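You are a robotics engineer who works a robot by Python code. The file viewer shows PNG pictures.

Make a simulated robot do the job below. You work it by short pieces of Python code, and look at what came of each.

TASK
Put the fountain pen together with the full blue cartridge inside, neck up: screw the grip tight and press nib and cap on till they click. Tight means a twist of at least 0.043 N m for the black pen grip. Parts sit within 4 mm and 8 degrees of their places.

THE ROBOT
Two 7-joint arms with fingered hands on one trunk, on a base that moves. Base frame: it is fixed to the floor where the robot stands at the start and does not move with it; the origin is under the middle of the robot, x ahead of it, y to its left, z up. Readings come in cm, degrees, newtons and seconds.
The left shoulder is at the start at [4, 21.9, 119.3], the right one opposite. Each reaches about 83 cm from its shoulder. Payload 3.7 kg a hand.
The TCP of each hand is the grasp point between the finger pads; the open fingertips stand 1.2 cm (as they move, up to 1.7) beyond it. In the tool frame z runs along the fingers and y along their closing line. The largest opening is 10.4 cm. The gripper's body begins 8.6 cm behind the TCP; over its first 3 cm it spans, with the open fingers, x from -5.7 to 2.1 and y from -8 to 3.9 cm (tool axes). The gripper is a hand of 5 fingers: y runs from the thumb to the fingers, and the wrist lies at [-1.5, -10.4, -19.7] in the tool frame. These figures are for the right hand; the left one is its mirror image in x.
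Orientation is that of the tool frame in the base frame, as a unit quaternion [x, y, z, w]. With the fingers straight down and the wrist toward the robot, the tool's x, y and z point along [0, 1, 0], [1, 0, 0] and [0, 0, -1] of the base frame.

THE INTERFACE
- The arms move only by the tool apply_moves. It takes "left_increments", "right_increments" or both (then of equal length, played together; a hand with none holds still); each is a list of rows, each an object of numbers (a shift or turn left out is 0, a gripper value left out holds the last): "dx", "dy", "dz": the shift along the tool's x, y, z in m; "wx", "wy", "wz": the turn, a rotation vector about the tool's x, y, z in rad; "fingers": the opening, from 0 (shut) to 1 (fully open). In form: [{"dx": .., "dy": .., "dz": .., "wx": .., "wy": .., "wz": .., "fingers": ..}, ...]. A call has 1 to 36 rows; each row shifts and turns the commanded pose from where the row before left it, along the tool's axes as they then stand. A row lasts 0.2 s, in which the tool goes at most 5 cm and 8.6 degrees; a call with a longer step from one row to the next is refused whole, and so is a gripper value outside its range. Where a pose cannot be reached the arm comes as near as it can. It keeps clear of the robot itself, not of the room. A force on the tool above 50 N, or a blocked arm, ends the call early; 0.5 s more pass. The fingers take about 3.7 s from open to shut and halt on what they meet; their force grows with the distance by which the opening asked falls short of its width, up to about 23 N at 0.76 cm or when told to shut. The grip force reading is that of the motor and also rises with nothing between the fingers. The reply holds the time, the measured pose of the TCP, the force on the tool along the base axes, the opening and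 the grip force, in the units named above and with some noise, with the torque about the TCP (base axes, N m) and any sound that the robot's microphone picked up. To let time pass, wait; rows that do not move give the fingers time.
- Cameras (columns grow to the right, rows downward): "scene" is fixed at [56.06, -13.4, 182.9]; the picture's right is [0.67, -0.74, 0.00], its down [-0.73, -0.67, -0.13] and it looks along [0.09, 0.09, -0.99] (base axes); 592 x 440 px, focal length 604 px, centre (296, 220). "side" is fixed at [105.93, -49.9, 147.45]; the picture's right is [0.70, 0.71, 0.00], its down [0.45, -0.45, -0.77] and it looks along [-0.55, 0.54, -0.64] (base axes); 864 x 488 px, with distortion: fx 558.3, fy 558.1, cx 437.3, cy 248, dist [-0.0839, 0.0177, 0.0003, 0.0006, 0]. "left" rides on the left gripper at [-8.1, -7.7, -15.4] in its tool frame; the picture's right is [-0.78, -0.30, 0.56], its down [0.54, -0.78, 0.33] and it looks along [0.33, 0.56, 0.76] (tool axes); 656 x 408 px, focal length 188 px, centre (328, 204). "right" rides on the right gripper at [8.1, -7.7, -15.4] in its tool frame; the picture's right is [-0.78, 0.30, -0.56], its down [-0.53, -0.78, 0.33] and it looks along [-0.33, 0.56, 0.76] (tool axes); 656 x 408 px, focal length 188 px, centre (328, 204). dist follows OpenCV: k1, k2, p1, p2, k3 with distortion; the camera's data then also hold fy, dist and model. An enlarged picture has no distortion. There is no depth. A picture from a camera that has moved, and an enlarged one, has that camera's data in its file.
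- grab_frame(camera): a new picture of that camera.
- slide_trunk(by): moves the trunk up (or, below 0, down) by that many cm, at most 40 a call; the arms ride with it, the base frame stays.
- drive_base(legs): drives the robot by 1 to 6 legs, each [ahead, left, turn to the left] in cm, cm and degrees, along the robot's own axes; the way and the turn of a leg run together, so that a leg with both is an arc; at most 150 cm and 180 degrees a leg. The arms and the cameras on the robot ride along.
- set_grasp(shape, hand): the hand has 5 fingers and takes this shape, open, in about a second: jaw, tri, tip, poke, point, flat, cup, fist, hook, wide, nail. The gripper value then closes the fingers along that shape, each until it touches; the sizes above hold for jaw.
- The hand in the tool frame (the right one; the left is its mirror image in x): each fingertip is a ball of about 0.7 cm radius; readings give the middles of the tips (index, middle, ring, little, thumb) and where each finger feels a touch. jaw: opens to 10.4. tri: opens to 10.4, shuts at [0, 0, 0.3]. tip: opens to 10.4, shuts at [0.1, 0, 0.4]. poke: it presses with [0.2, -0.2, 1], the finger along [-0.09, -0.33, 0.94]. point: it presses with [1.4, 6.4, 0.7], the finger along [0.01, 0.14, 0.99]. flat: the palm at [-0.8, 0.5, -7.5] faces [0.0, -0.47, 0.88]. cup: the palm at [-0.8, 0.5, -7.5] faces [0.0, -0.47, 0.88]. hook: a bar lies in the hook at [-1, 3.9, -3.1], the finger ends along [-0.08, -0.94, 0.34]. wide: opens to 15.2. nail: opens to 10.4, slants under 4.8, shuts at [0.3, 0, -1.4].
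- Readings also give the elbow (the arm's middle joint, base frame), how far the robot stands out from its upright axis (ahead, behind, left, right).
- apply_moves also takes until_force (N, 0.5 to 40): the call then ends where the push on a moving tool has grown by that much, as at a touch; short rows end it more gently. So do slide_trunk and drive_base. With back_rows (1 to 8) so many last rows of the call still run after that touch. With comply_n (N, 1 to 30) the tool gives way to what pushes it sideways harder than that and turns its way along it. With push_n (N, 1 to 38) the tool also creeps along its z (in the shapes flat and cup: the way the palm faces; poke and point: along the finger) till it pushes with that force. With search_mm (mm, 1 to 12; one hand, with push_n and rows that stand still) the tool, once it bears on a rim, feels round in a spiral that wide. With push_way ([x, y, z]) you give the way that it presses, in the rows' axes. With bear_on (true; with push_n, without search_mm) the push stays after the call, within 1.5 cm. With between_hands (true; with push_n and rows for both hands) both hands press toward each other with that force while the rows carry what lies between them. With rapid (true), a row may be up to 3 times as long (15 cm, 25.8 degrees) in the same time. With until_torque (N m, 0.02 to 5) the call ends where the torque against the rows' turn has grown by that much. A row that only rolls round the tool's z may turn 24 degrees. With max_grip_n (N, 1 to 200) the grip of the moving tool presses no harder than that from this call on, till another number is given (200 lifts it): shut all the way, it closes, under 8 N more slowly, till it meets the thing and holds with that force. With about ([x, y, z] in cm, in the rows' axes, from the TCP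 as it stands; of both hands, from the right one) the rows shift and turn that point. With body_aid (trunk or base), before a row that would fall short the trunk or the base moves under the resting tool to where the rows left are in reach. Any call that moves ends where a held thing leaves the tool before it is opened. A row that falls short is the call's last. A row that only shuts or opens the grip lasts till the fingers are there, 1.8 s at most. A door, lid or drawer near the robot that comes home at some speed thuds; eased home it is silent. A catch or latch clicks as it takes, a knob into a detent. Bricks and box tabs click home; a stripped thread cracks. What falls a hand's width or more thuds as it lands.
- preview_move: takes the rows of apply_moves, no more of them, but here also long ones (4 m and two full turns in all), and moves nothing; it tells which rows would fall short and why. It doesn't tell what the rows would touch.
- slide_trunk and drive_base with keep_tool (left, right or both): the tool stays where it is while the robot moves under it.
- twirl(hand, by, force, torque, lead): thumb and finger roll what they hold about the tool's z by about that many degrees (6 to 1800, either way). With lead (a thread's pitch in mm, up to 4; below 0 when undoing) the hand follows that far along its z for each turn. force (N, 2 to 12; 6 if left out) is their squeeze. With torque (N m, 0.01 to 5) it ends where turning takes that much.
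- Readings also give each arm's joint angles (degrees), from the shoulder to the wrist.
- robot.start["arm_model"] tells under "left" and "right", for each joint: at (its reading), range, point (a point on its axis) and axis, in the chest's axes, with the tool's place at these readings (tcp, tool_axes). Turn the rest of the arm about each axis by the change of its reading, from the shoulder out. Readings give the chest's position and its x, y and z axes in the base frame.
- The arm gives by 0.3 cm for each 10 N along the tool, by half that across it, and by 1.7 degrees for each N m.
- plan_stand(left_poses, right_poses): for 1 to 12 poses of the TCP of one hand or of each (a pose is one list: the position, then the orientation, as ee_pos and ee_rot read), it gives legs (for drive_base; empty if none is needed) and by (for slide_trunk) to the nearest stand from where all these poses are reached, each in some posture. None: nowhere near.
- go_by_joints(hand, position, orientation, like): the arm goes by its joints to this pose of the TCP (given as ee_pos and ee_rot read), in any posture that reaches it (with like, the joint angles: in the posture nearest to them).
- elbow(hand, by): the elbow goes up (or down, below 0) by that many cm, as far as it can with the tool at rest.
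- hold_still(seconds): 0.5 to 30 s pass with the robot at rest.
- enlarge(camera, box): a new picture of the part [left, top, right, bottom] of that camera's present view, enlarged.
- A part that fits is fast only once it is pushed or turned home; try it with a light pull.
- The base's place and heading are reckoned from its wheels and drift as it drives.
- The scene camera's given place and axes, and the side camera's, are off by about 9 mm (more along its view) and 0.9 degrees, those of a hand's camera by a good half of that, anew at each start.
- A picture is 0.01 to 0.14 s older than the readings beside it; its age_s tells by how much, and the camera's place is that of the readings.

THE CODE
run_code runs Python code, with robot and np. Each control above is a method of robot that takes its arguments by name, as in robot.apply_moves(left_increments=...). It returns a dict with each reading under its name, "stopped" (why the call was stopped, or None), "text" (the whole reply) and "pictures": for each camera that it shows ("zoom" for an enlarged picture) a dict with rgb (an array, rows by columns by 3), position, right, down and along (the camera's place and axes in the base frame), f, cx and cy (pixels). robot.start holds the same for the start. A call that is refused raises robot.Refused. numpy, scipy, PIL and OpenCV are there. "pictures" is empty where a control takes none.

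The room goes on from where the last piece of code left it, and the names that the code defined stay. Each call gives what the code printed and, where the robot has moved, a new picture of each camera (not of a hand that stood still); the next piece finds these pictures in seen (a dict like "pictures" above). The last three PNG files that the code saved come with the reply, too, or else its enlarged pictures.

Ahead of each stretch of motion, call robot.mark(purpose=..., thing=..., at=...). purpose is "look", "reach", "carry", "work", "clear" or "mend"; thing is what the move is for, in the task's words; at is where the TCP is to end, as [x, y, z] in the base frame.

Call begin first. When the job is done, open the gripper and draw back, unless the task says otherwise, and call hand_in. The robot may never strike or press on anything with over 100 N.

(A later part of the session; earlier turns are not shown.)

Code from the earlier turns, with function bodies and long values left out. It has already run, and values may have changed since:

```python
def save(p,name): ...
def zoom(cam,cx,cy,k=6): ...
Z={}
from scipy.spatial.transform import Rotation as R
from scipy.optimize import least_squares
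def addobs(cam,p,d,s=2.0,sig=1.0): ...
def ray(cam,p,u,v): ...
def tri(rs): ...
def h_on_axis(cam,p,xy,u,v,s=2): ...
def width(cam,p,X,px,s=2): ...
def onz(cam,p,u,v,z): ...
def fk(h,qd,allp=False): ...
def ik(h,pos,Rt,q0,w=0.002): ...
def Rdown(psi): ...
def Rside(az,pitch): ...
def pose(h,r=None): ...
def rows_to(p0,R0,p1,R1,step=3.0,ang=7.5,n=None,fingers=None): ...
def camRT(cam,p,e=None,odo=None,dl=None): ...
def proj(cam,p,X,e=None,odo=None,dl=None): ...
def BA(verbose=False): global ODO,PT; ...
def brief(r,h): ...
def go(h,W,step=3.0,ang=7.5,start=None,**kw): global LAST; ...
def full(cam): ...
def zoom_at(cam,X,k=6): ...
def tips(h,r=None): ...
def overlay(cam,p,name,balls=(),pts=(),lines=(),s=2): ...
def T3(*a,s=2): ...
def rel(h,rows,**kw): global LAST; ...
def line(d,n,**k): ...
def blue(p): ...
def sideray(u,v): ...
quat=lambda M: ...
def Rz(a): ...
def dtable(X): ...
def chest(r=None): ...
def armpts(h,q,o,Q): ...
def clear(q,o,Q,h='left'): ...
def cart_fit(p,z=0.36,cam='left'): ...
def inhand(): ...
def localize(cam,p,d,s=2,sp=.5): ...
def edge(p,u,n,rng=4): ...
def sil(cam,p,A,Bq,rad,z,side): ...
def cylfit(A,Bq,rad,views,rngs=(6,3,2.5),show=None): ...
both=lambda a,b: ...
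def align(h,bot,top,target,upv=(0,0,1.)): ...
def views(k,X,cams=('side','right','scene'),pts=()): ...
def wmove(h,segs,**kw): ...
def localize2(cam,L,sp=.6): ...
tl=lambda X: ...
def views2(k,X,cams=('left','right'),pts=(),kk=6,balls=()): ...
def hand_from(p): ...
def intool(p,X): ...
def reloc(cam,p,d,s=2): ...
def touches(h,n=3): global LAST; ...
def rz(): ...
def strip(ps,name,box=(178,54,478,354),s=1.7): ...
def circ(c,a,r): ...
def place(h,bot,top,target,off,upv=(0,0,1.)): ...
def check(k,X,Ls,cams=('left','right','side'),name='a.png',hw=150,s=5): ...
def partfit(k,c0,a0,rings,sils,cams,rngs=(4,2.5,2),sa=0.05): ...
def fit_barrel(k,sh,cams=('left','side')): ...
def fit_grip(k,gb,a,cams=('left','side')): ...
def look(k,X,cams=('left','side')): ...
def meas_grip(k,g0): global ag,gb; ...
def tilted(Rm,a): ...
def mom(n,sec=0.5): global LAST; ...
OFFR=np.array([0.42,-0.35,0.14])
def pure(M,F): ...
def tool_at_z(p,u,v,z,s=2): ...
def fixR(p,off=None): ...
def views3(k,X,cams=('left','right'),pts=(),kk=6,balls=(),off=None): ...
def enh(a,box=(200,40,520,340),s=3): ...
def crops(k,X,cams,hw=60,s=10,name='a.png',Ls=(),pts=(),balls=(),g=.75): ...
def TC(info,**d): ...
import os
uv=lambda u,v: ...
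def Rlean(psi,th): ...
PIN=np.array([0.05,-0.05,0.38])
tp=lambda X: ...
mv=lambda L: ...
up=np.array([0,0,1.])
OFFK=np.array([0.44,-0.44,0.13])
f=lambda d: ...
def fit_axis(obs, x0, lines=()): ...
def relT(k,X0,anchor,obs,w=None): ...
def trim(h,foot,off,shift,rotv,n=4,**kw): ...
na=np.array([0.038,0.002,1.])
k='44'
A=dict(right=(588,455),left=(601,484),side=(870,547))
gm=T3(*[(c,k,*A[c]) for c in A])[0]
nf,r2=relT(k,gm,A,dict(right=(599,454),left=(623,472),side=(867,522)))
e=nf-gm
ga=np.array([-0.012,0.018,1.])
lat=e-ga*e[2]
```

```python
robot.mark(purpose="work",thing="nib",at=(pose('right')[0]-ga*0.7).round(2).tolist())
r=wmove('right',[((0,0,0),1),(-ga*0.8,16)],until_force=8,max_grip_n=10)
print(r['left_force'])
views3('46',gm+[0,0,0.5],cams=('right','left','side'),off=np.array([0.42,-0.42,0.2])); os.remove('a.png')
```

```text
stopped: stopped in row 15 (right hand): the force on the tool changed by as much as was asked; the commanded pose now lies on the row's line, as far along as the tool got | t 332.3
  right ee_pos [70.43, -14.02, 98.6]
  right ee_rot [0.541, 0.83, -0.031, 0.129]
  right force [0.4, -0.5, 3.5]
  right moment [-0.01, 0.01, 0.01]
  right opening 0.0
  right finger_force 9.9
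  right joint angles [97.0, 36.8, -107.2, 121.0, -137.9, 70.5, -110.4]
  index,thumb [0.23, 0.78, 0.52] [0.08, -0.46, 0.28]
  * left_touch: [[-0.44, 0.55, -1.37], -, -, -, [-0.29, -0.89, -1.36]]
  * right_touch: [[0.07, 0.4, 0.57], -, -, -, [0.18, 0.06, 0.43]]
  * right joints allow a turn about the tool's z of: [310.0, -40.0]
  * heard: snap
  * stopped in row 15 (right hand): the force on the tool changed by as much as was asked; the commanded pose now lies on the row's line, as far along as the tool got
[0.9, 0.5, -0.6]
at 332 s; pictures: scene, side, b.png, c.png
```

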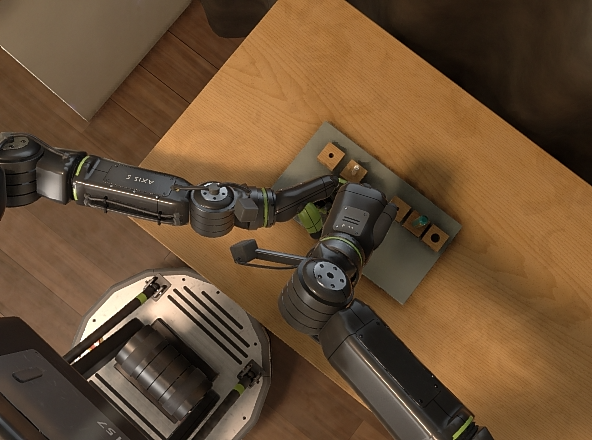

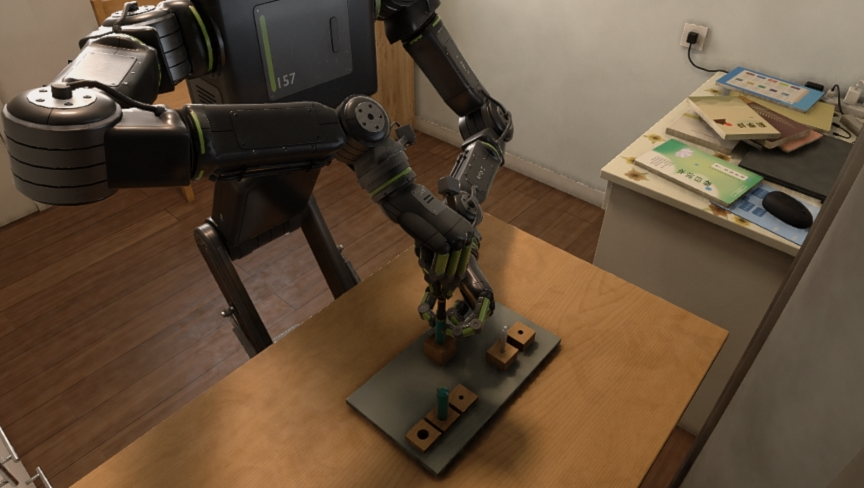

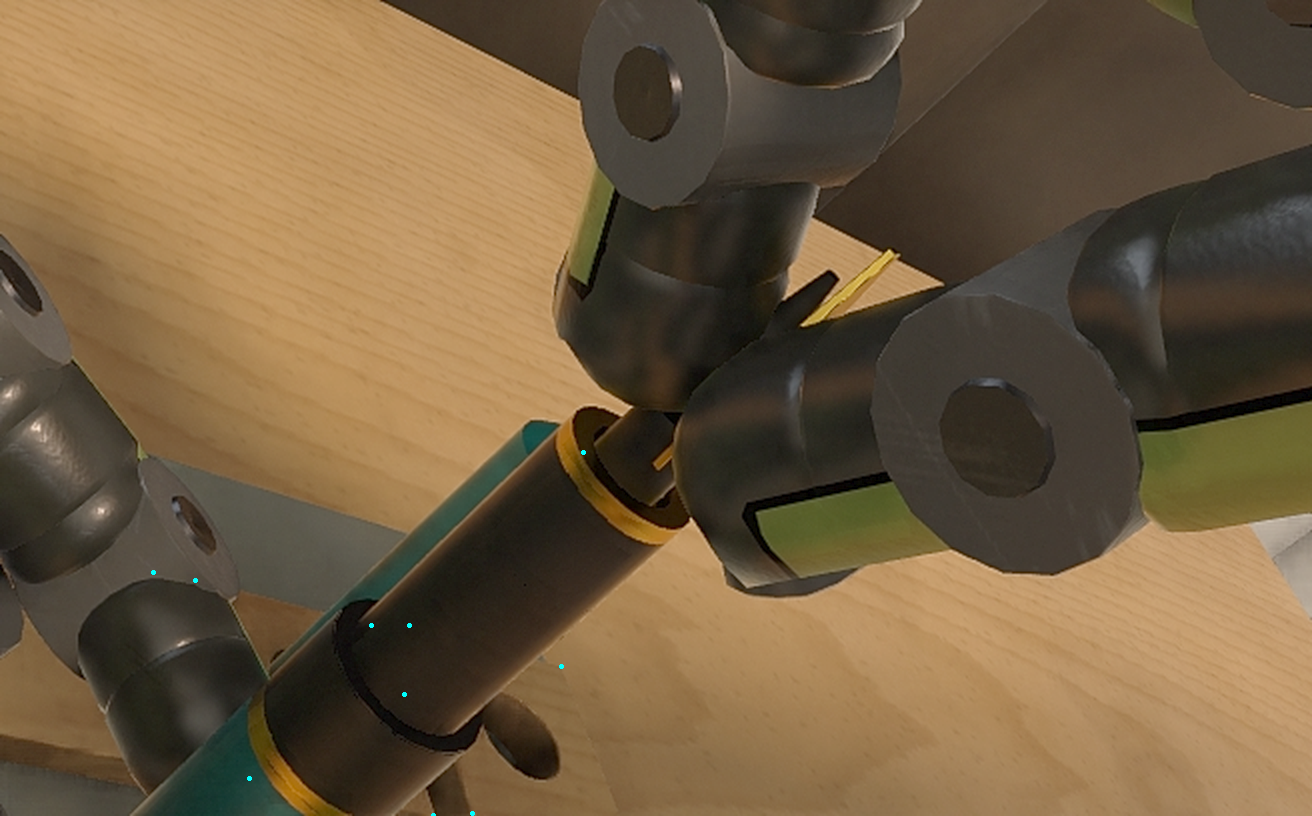

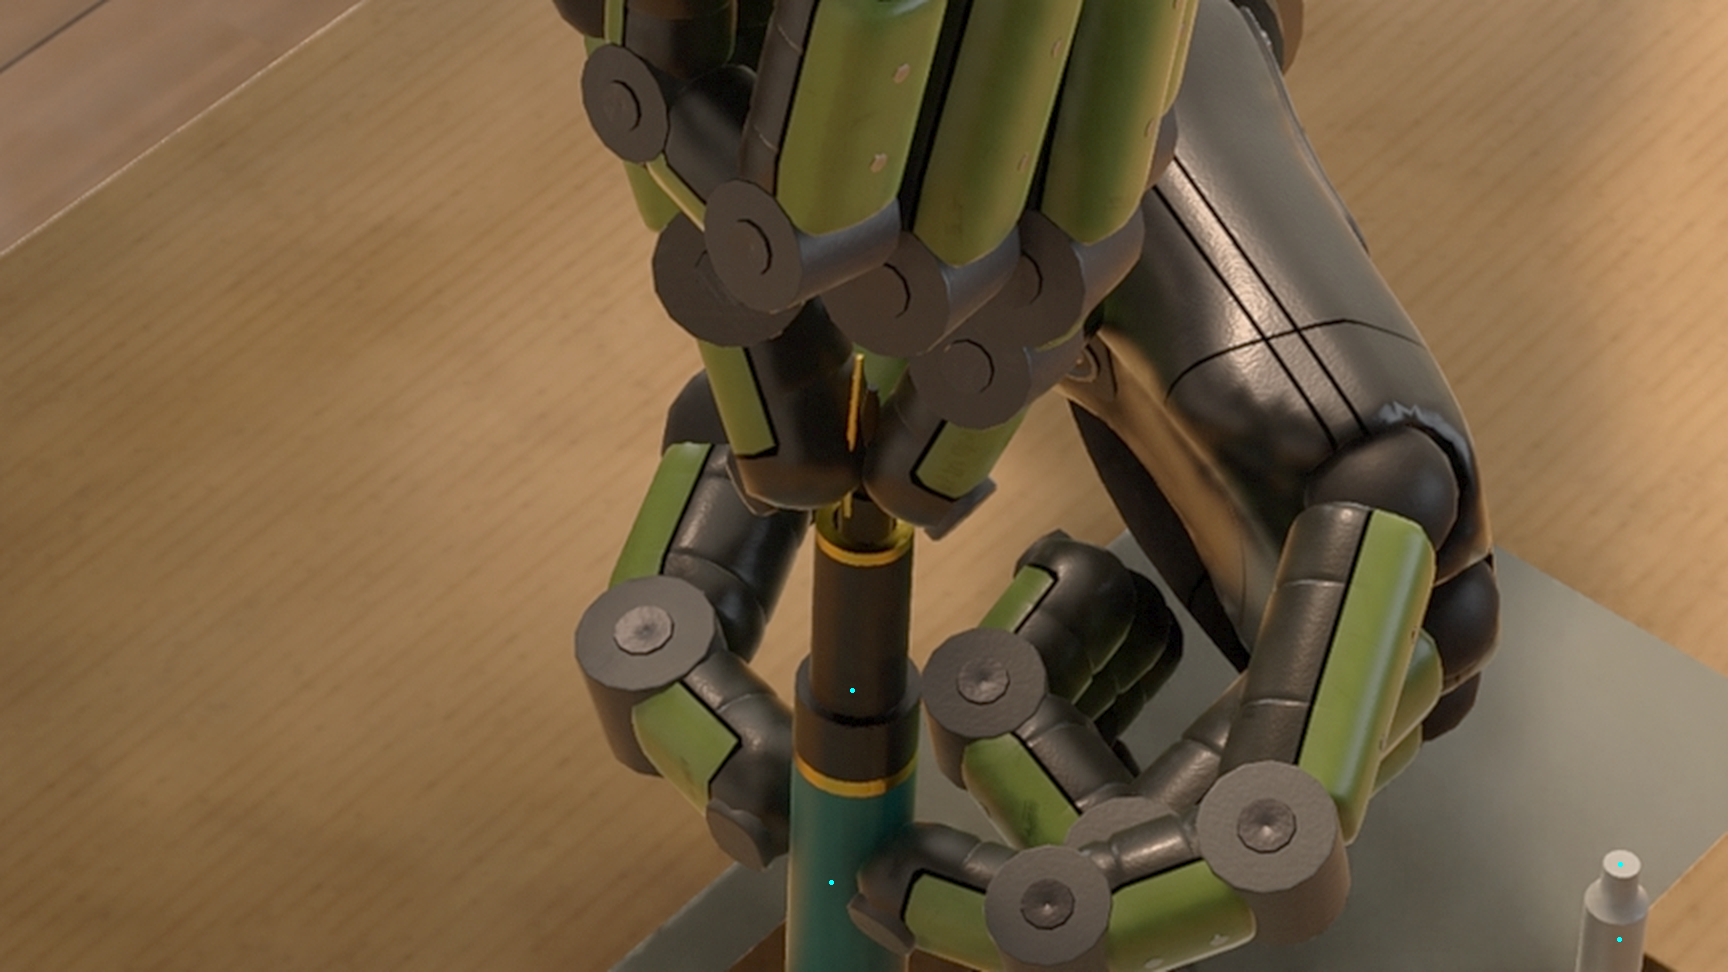

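```python
robot.mark(purpose="work",thing="nib",at=(pose('right')[0]+ga*0.5).round(2).tolist())
r=wmove('right',[(ga*0.08,2),(ga*0.42,7),((0,0,0),2)],max_grip_n=2.5)
views3('47',gm+[0,0,0.5],cams=('right','left','side'),off=np.array([0.42,-0.42,0.2])); os.remove('a.png')
```

```text
stopped: None | t 334.6
  right ee_pos [70.55, -13.99, 99.23]
  right ee_rot [0.542, 0.83, -0.031, 0.129]
  right force [0.0, -0.7, 0.2]
  right moment [-0.03, -0.02, -0.03]
  right opening 0.0
  right finger_force 2.6
  right joint angles [97.6, 36.9, -106.9, 121.1, -137.0, 70.7, -110.9]
  index,thumb [0.11, 0.82, 0.37] [0.13, -0.69, 0.36]
  * left_mean force: [-0.1, -0.16, 0.88]
  * left_touch: [[-0.45, 0.47, -1.41], -, -, -, [-0.24, -0.81, -1.39]]
  * right_mean force: [-0.3, 0.3, -1.36]
  * right_touch: [[-0.01, 0.28, 0.54], -, -, -, [0.22, -0.07, 0.37]]
  * right joints allow a turn about the tool's z of: [310.0, -40.0]
at 335 s; pictures: scene, right, side, b.png, c.png
```

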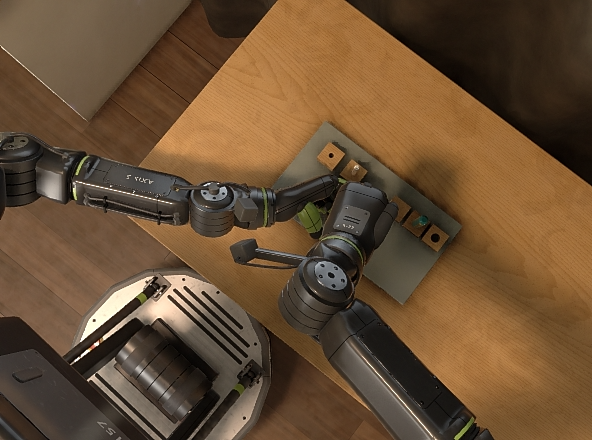

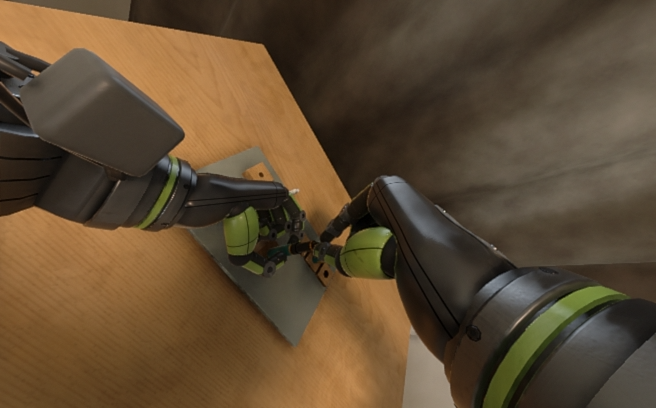

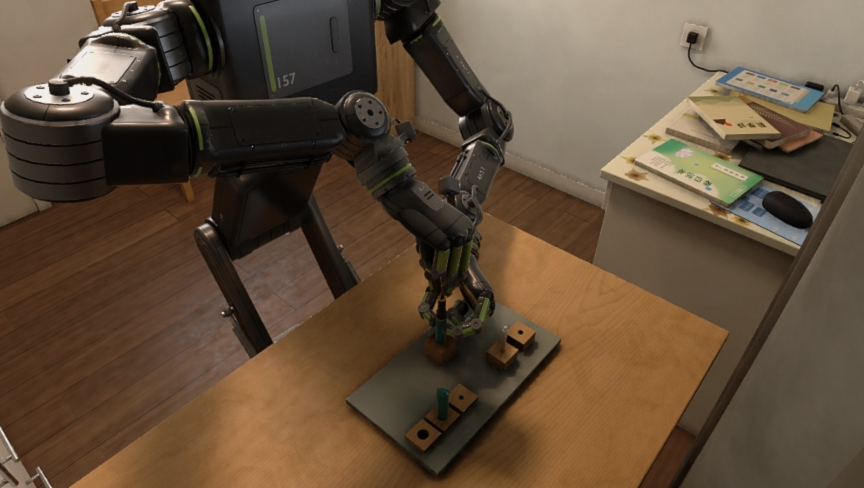

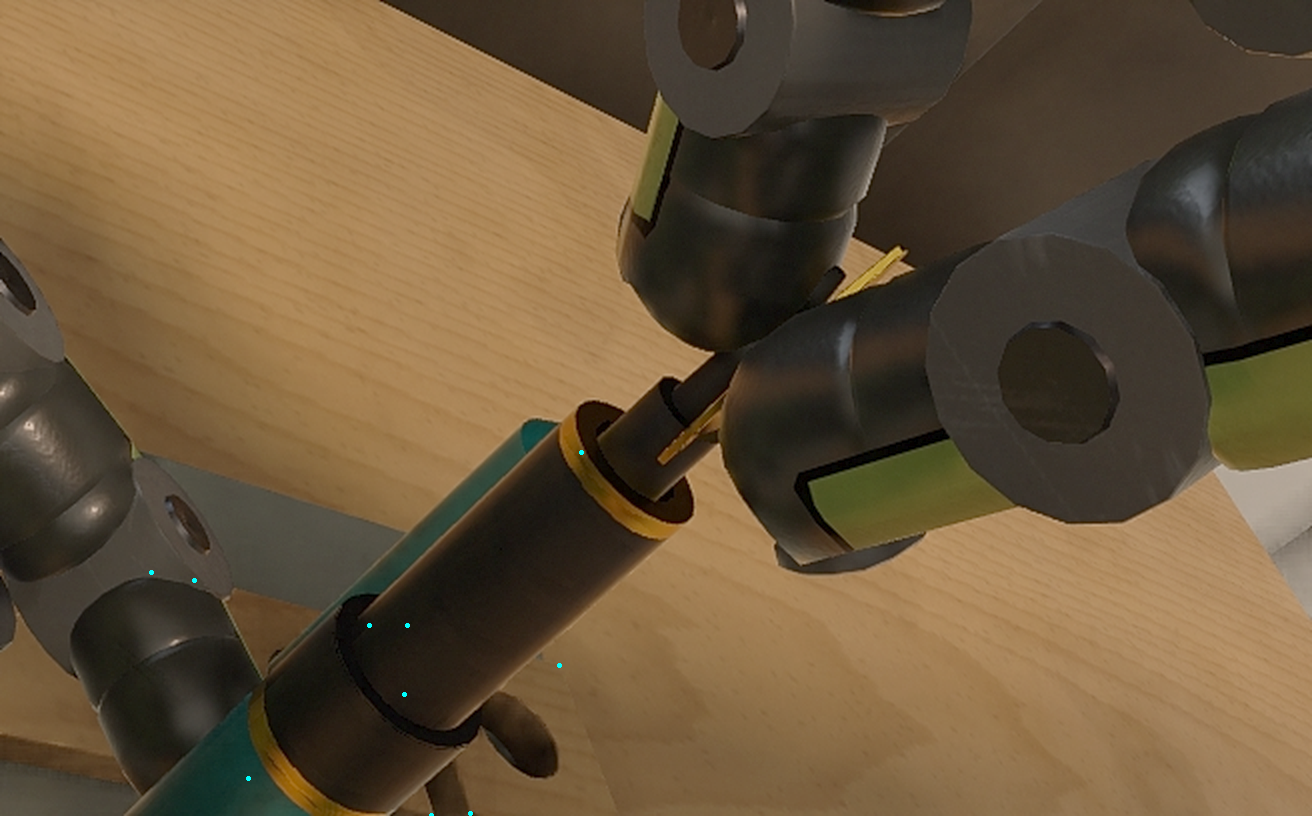

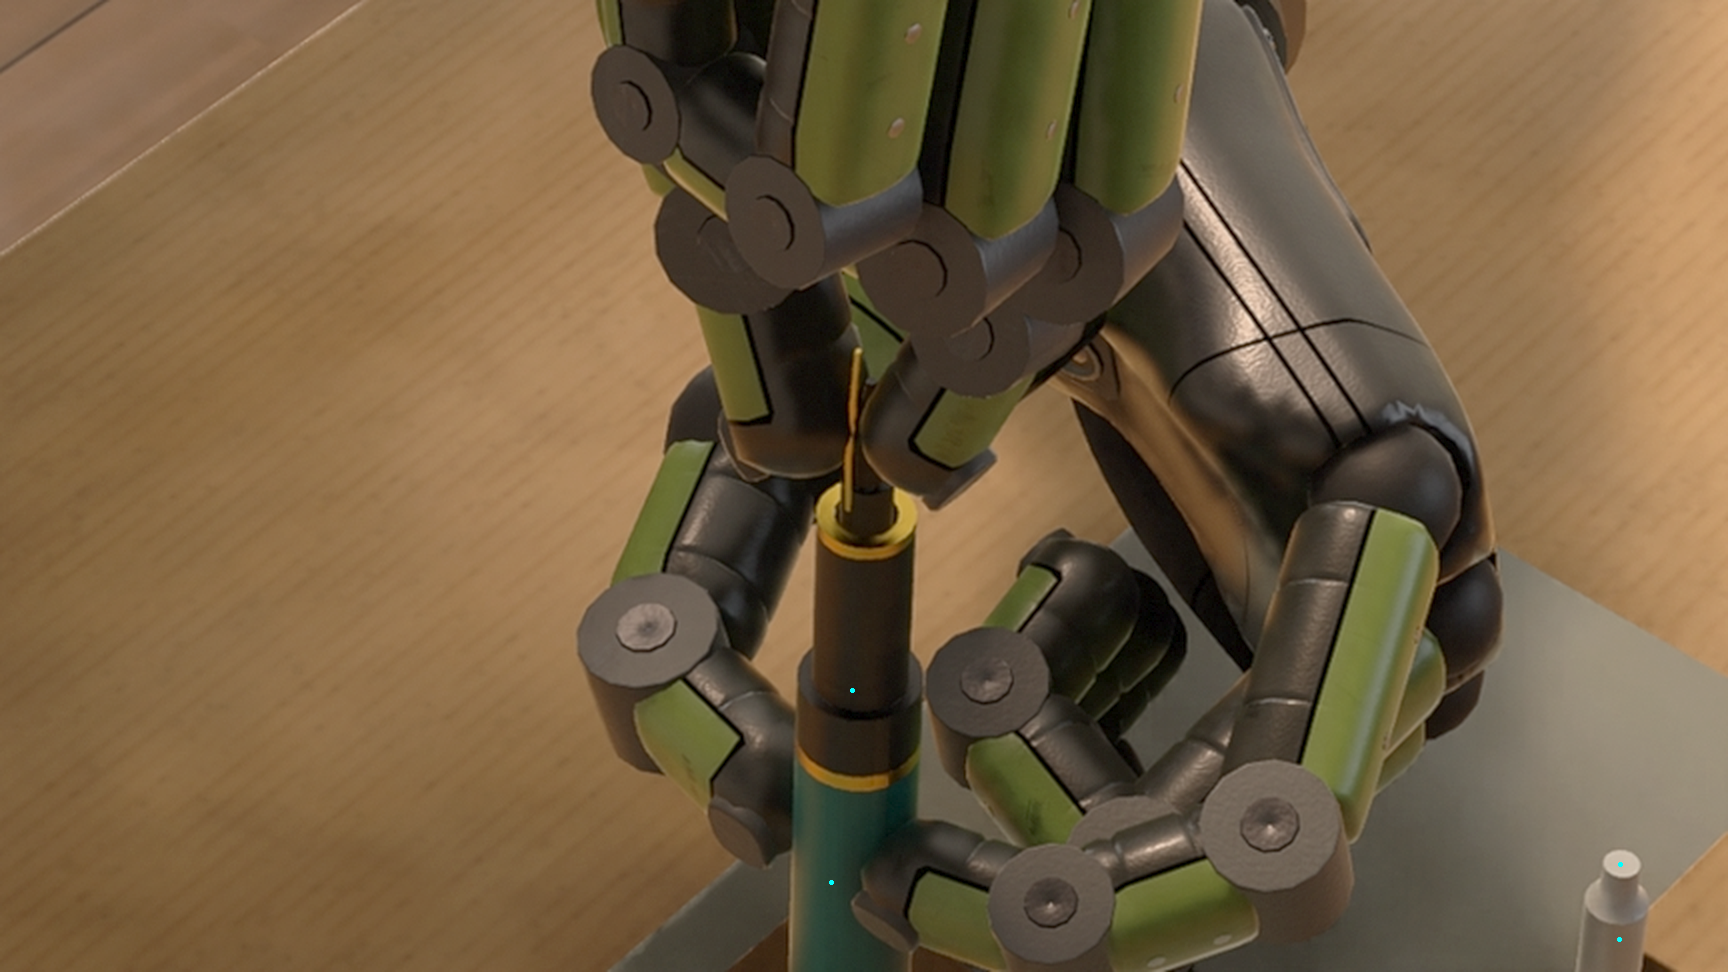

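```python
Cp=np.array([77.93,-20.845,90.6])
p0,R0=pose('right')
for psi,thl in ((-45,0),(-55,0),(-65,0),(-55,-8),(-65,-10),(-55,8),(-75,-15)):
    Rc=Rlean(psi,thl); pc=Cp-Rc@PIN+OFFK
    W=[(p0+[0,0,3],R0),(pc+[0,0,11],Rc),(pc,Rc),(pc+[0,0,15.5],Rc),(np.array([70.7,-14,106.5]),Rc),(np.array([70.7,-14,99]),Rc)]
    rows=[];pp,RR=p0,R0
    for w in W: rows+=rows_to(pp,RR,w[0],w[1],step=5,ang=12); pp,RR=w
    print(psi,thl,len(rows),robot.preview_move(right_increments=rows)['text'].split('right fingertips')[0][:420])
Z['scene48']=zoom_at('scene',Cp-[0,0,1],6); Z['side48']=zoom_at('side',Cp-[0,0,1],6)
I48=crops('48',Cp-[0,0,1],('side','scene'),hw=300,s=3,name='a.png',Ls=[circ(np.array([77.93,-20.845,z]),up,.715) for z in (91.45,90.6,86.43)])
Rc=Rlean(-50,0); pc=Cp-Rc@PIN
q=zoom_at('right',p0+R0@np.array([0,-5,-8.]),1.5); fixR(q)
mv=lambda L:[p0-OFFR+R0@((x-pc)@Rc) for x in L]
overlay('right',q,'b.png',lines=[mv(circ(np.array([70.3,-13.5,z]),up,.55)) for z in (99.7,98,96)]);
if os.path.exists('c.png'): os.remove('c.png')
```

```text
-45 0 19 every row is in reach

-55 0 20 every row is in reach

-65 0 21 every row is in reach

-55 -8 20 every row is in reach

-65 -10 21 every row is in reach

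-55 8 20 every row is in reach

-75 -15 22 every row is in reach
at 335 s; pictures: scene, side, a.png, b.png
```

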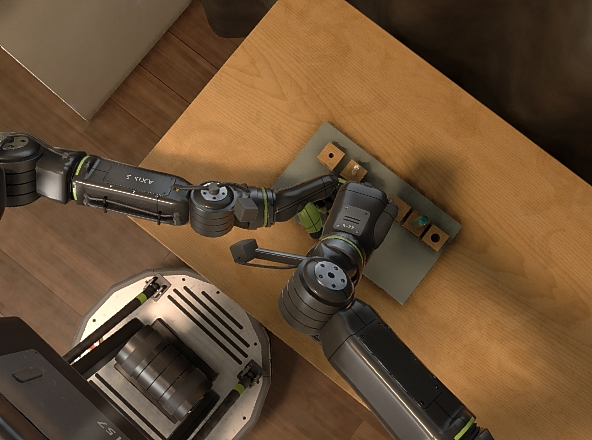

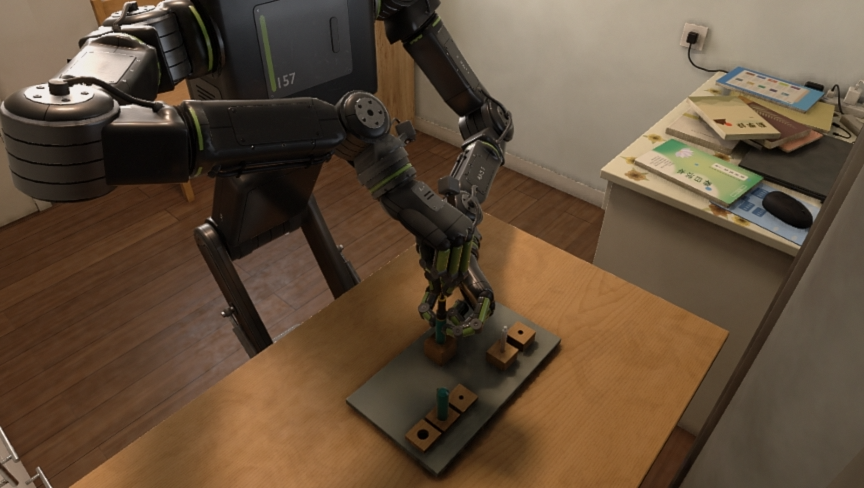

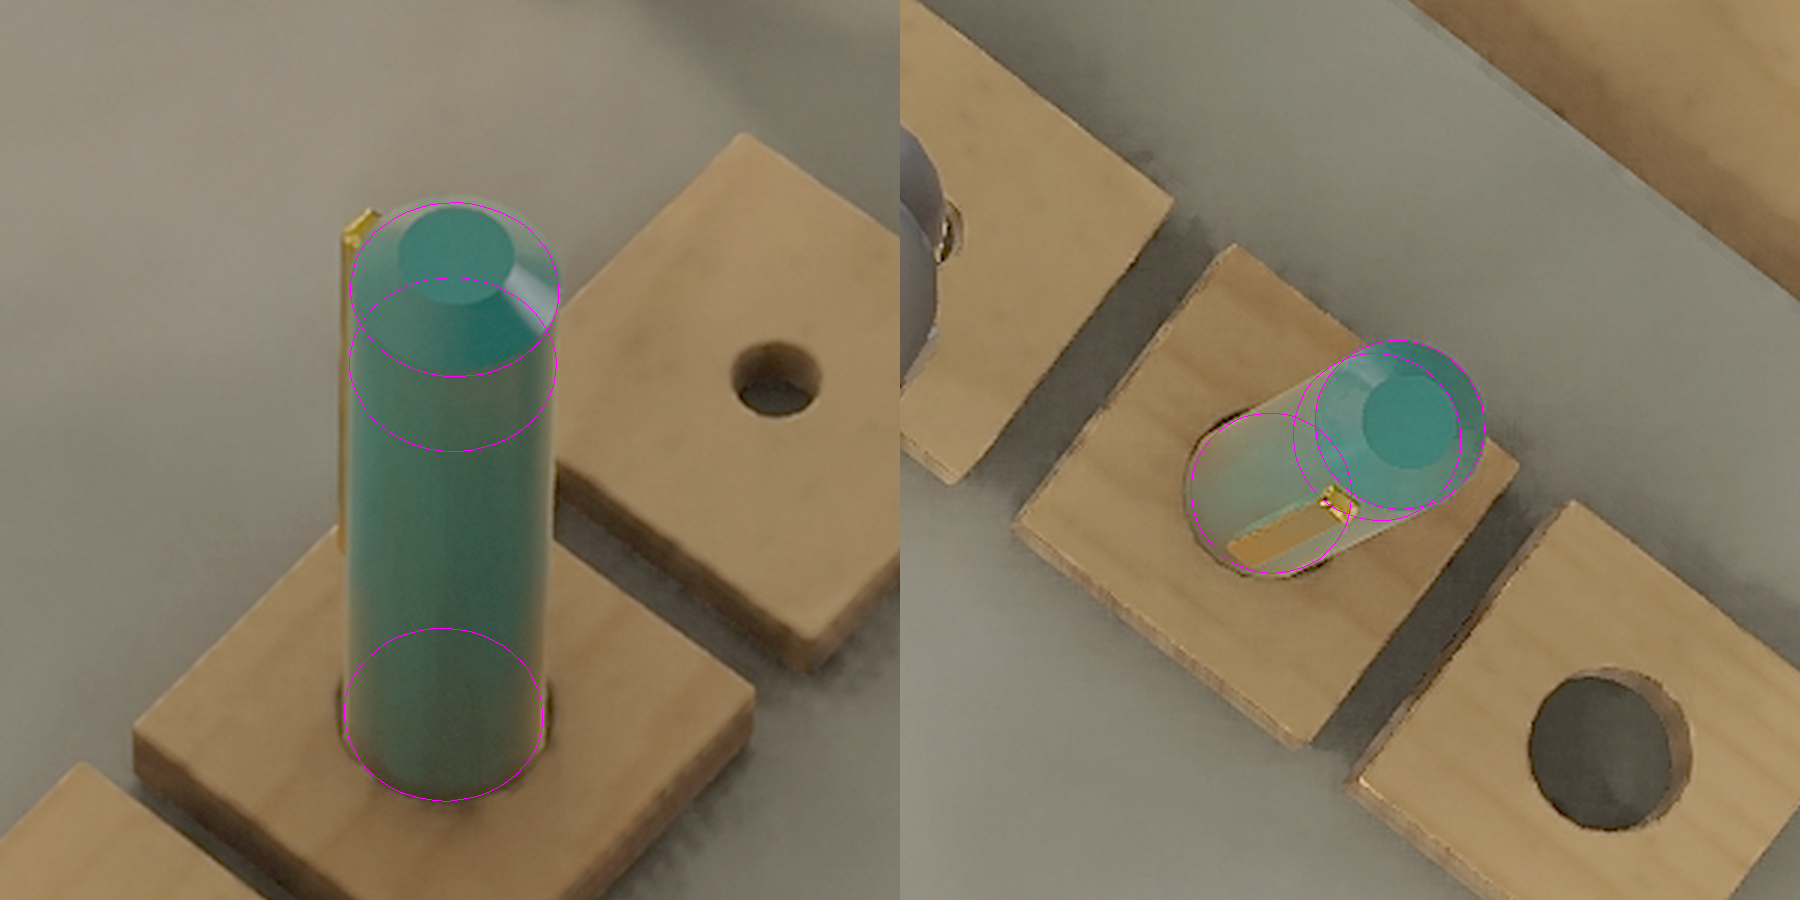

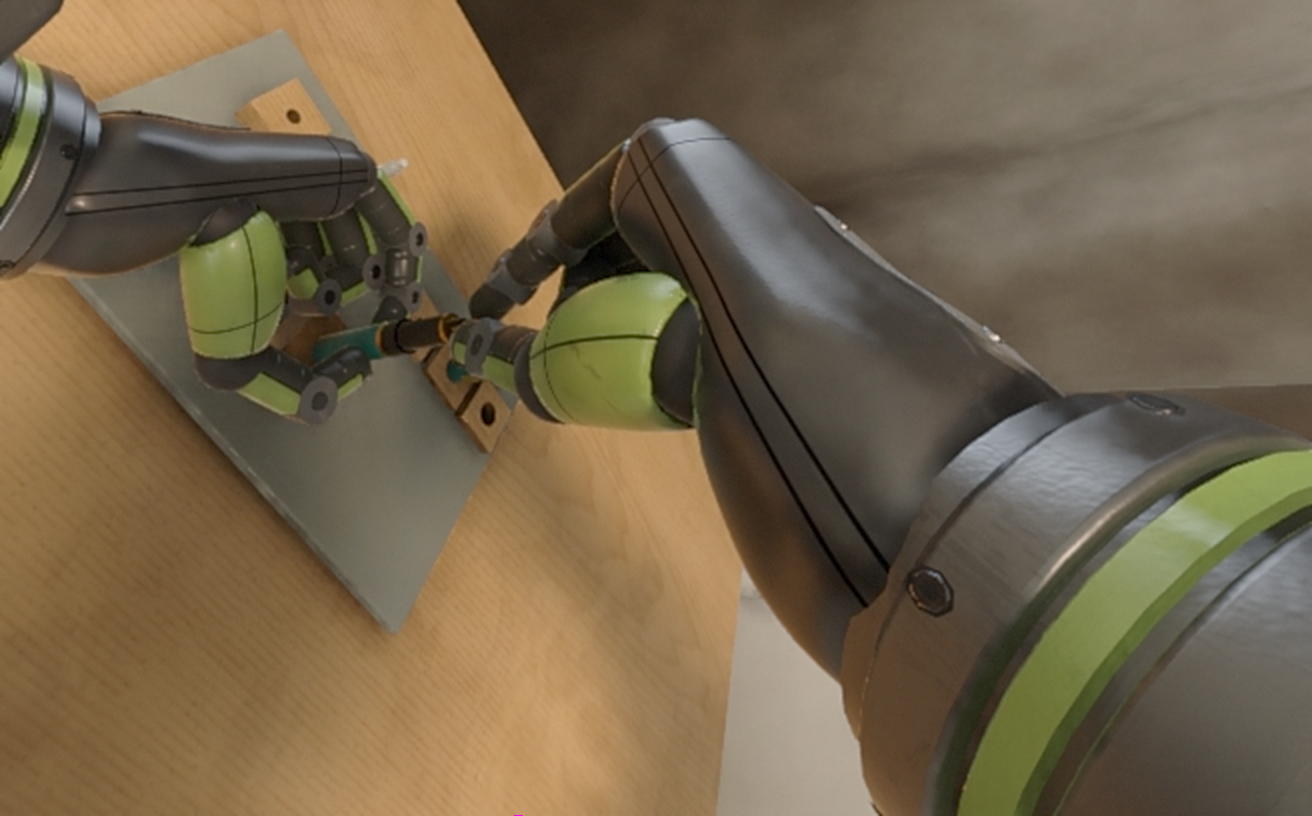

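```python
Rc=Rdown(-55); OFFK=np.array([0.43,-0.47,0.18]); pc=Cp-Rc@PIN+OFFK
p0,R0=pose('right')
robot.mark(purpose="reach",thing="cap",at=pc.round(2).tolist())
Rm=R0@R.from_rotvec(0.8*R.from_matrix(R0.T@Rc).as_rotvec()).as_matrix()
W=[(p0+[0,0,3.0],R0,0.27,1.0),(pc+[-0.5,0.5,10.0],Rm,None,3),(pc+[0,0,4.5],Rc,None,2),(pc+[0,0,1.3],Rc,None,1.1),(pc+[0,0,0.5],Rc,None,0.4)]
rows=[dict(fingers=0.12)];pp,RR=p0,R0
for w in W:
    rows+=rows_to(pp,RR,w[0],w[1],step=w[3],fingers=w[2],ang=8); pp,RR=w[0],w[1]
print(len(rows))
r=rel('right',rows+[dict()],max_grip_n=4)
T=tips('right')-OFFK
views3('49',Cp,cams=('right','left','side'),balls=[(T[0],0.7),(T[4],0.7)],off=OFFK)
```

```text
20
stopped: None | t 339.9
  right ee_pos [78.35, -21.37, 91.49]
  right ee_rot [0.953, 0.302, -0.001, 0.0]
  right force [0.8, 0.2, -0.5]
  right moment [-0.01, -0.01, -0.02]
  right opening 2.74
  right finger_force 0.3
  right joint angles [84.5, 24.8, -101.2, 85.5, -126.6, 94.5, -60.1]
  index,thumb [0.01, 2.11, 0.43] [0.02, -2.27, 0.34]
  * left_touch: [[-0.33, 0.5, -1.36], -, -, -, [-0.26, -0.79, -1.56]]
  * right joints allow a turn about the tool's z of: [80.0, -90.0]
at 340 s; pictures: scene, right, side, a.png, b.png, c.png
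```

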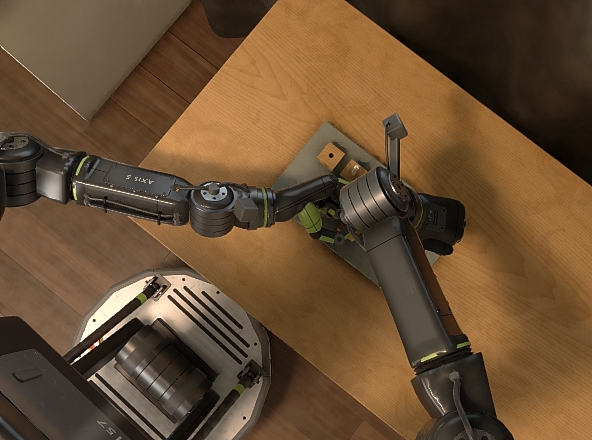

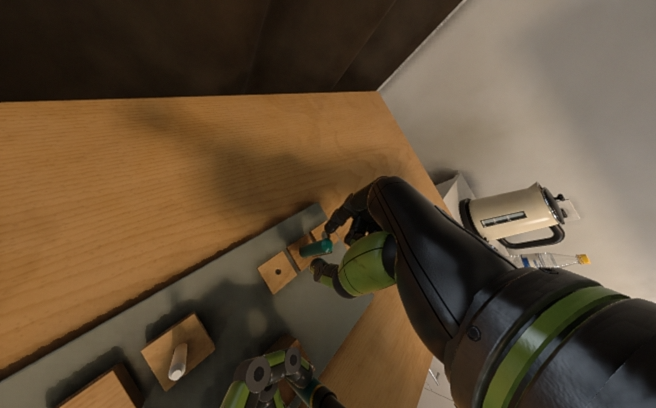

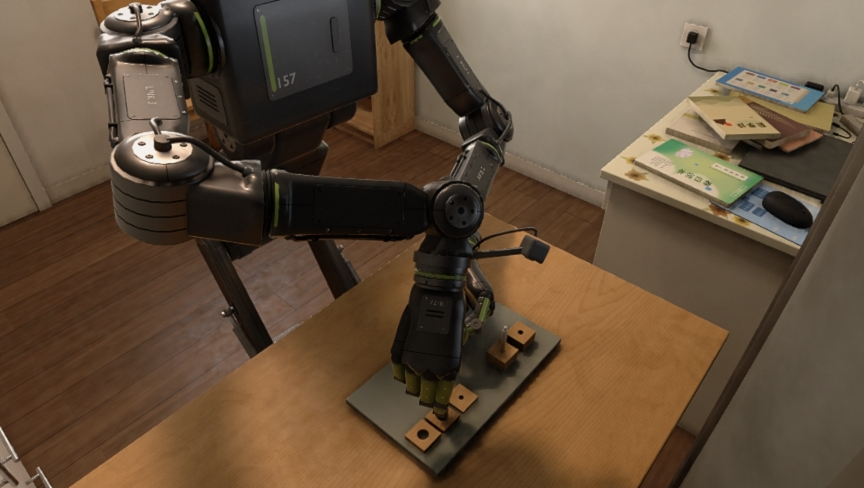

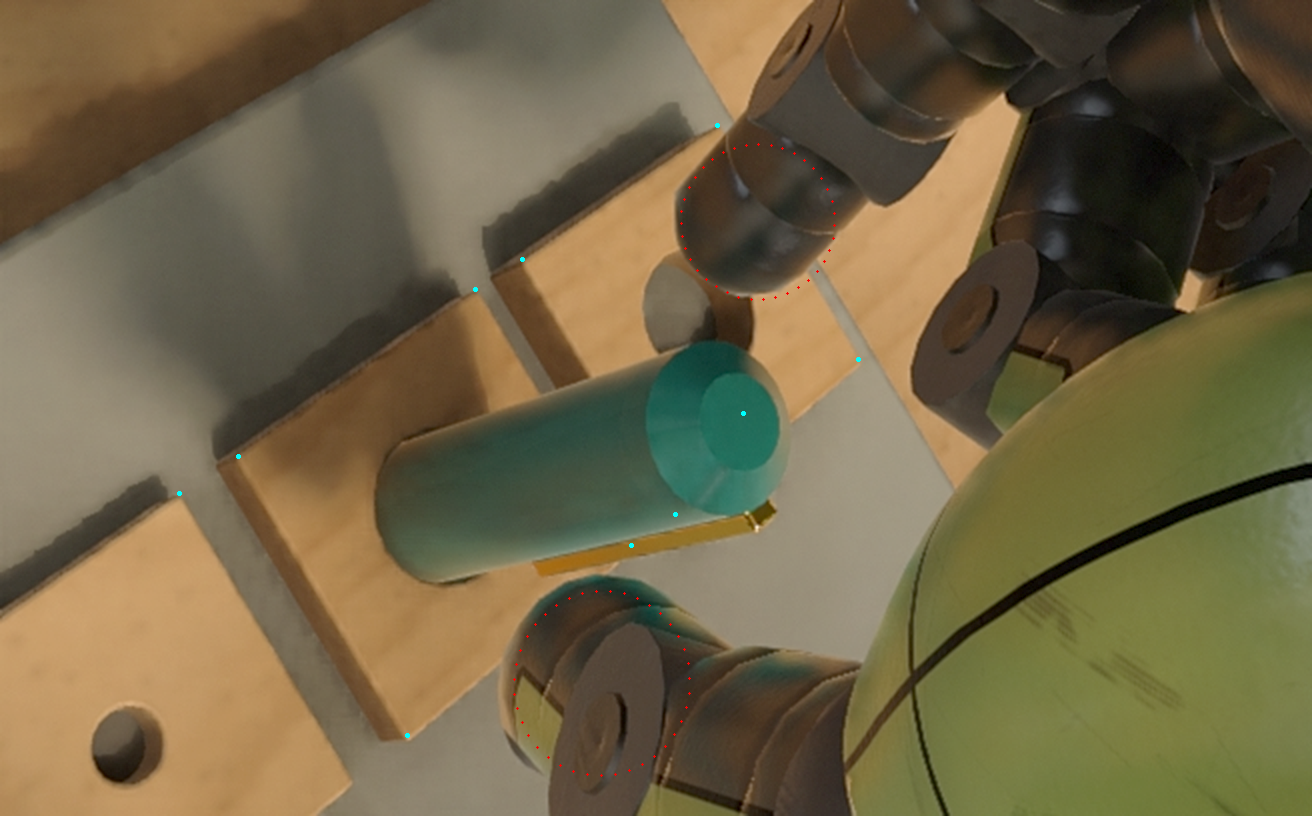

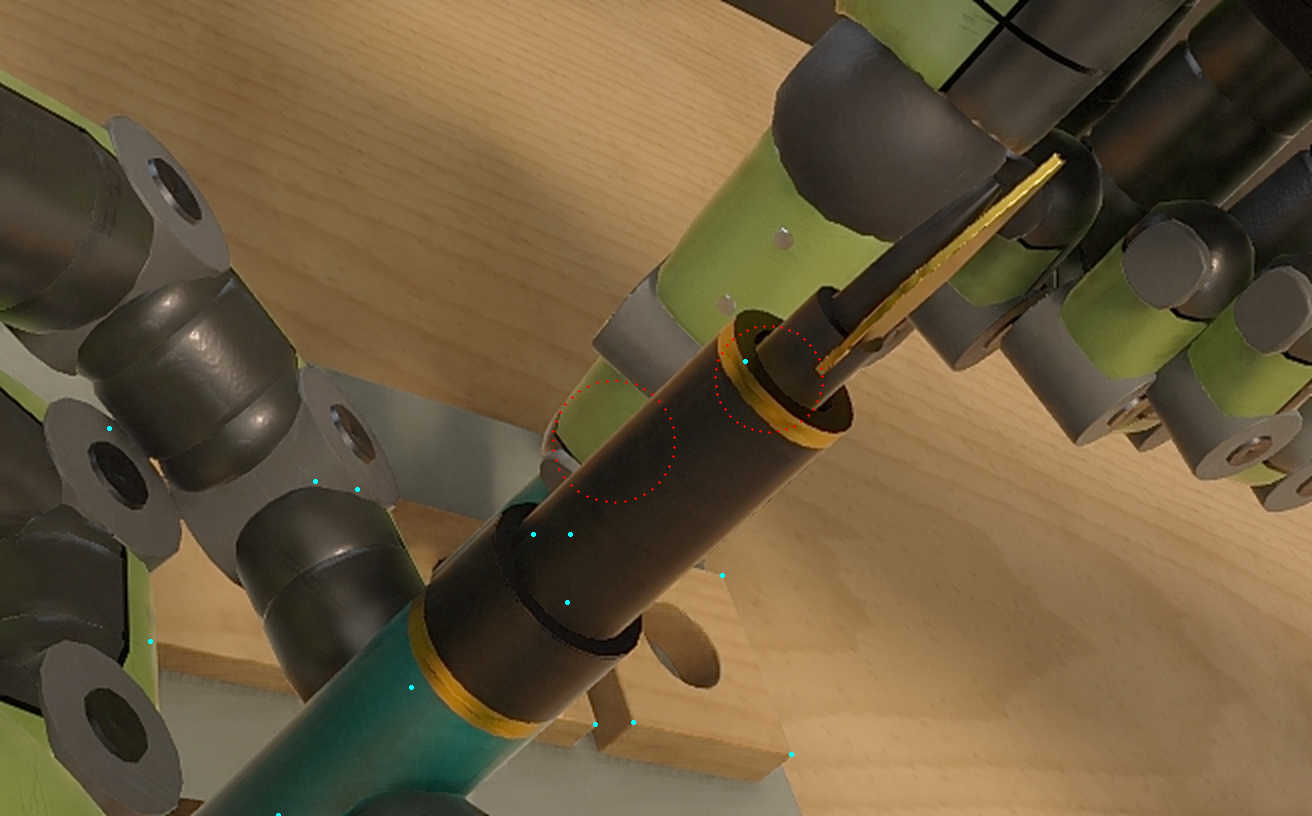

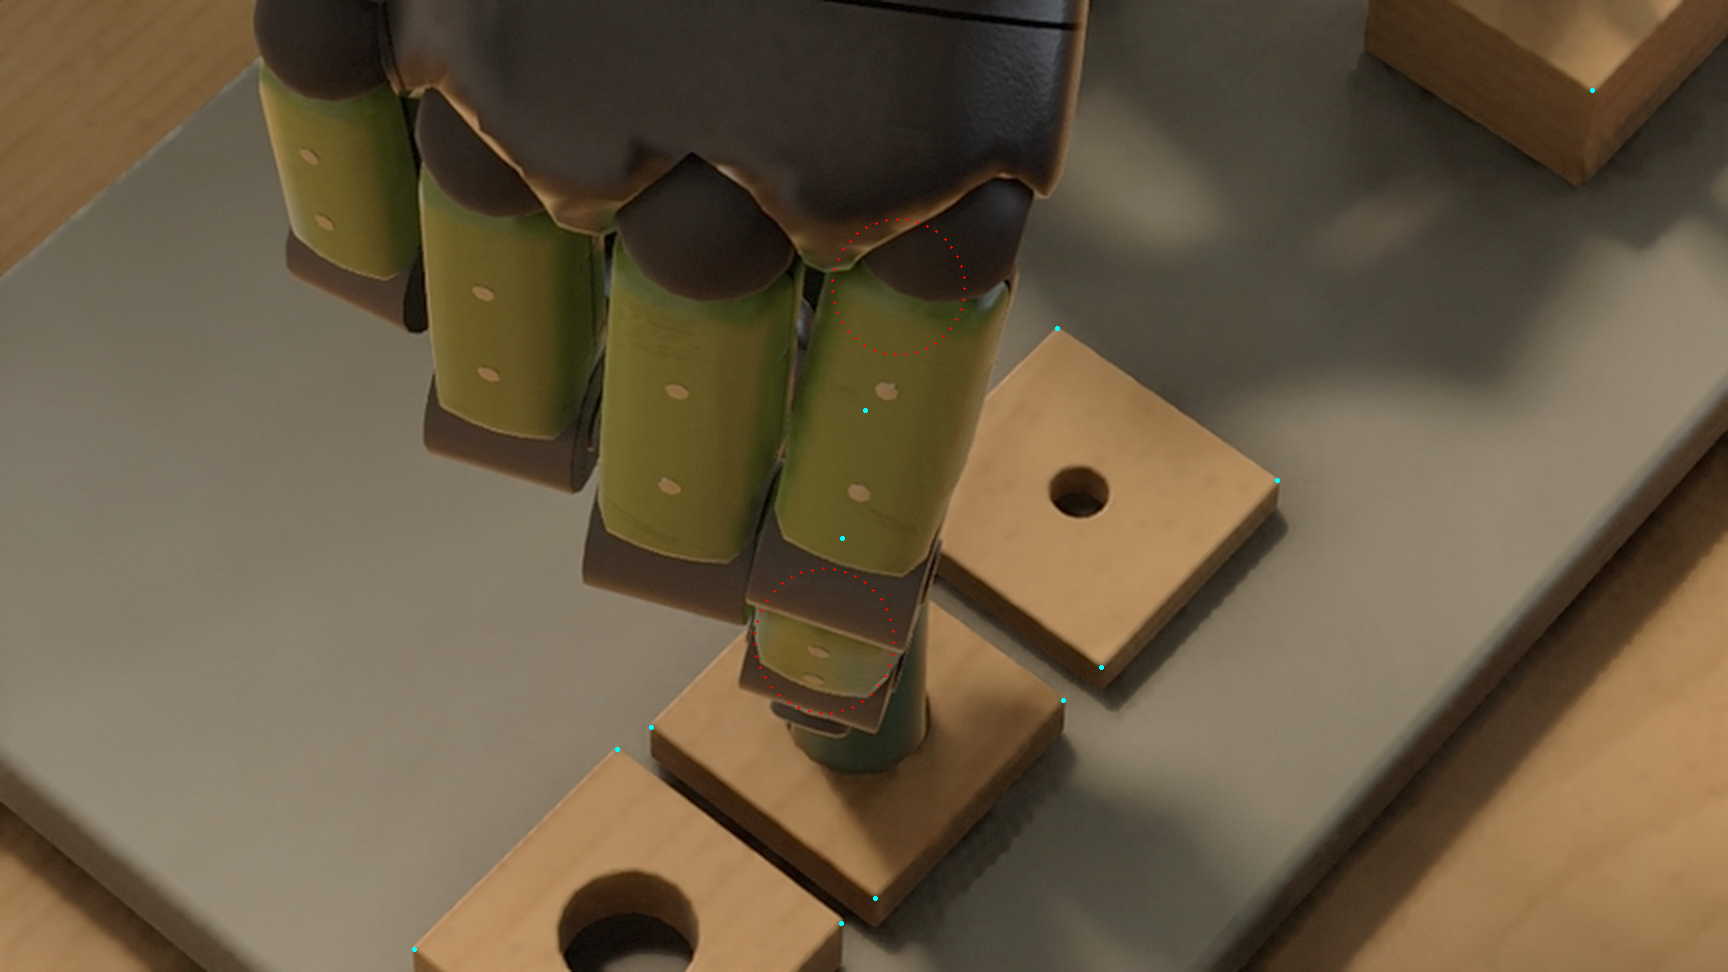

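```python
p=Z['right49']
reloc('right',p,{'C_top':(740,422),'C_pp':(237,458),'C_pm':(474,292),'C_mp':(405,740),'N_pm':(178,495),'G_pp':(520,263),'G_pm':(718,127),'G_mm':(859,364)})
th,Mh=hand_from(p); print('off',pose('right')[0]-th,'cap top in tool',intool(p,PT['C_top']),'pinch point in tool',intool(p,Cp), tool_at_z(p,740,422,-0.5))
```

```text
right change [ 0.05 -0.07  0.04] [-0.08 -0.11 -0.15] res 1.3
off [ 0.40317536 -0.42344355  0.18324171] cap top in tool [ 0.04 -0.09 -0.51] pinch point in tool [ 0.05 -0.09  0.71] [ 0.04 -0.11 -0.5 ]
at 340 s; pictures: none, as the robot has not moved
```

```python
r=rel('right',[dict(fingers=0.0),dict(),dict(),dict()],max_grip_n=4)
T=tips('right')-OFFK
views3('50',Cp,cams=('right',),balls=[(T[0],0.7),(T[4],0.7)],off=np.array([0.40,-0.42,0.18]))
```

```text
stopped: None | t 341.7
  right ee_pos [78.35, -21.38, 91.47]
  right ee_rot [0.953, 0.302, -0.001, 0.0]
  right force [-0.1, 0.0, -0.3]
  right moment [0.04, -0.03, 0.02]
  right opening 0.78
  right finger_force 4.3
  right joint angles [84.4, 24.8, -101.2, 85.5, -126.6, 94.4, -60.1]
  index,thumb [0.13, 1.04, 0.36] [-0.02, -1.35, 0.27]
  * left_mean force: [0.16, 0.18, -0.14]
  * left_touch: [[-0.38, 0.47, -1.41], -, -, -, [-0.25, -0.78, -1.46]]
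  * right_mean force: [0.3, 0.04, -0.1]
  * right_touch: [[0.03, 0.57, 0.41], -, -, -, [0.01, -0.79, 0.25]]
  * right joints allow a turn about the tool's z of: [80.0, -90.0]
at 342 s; pictures: scene, right, side, a.png
```

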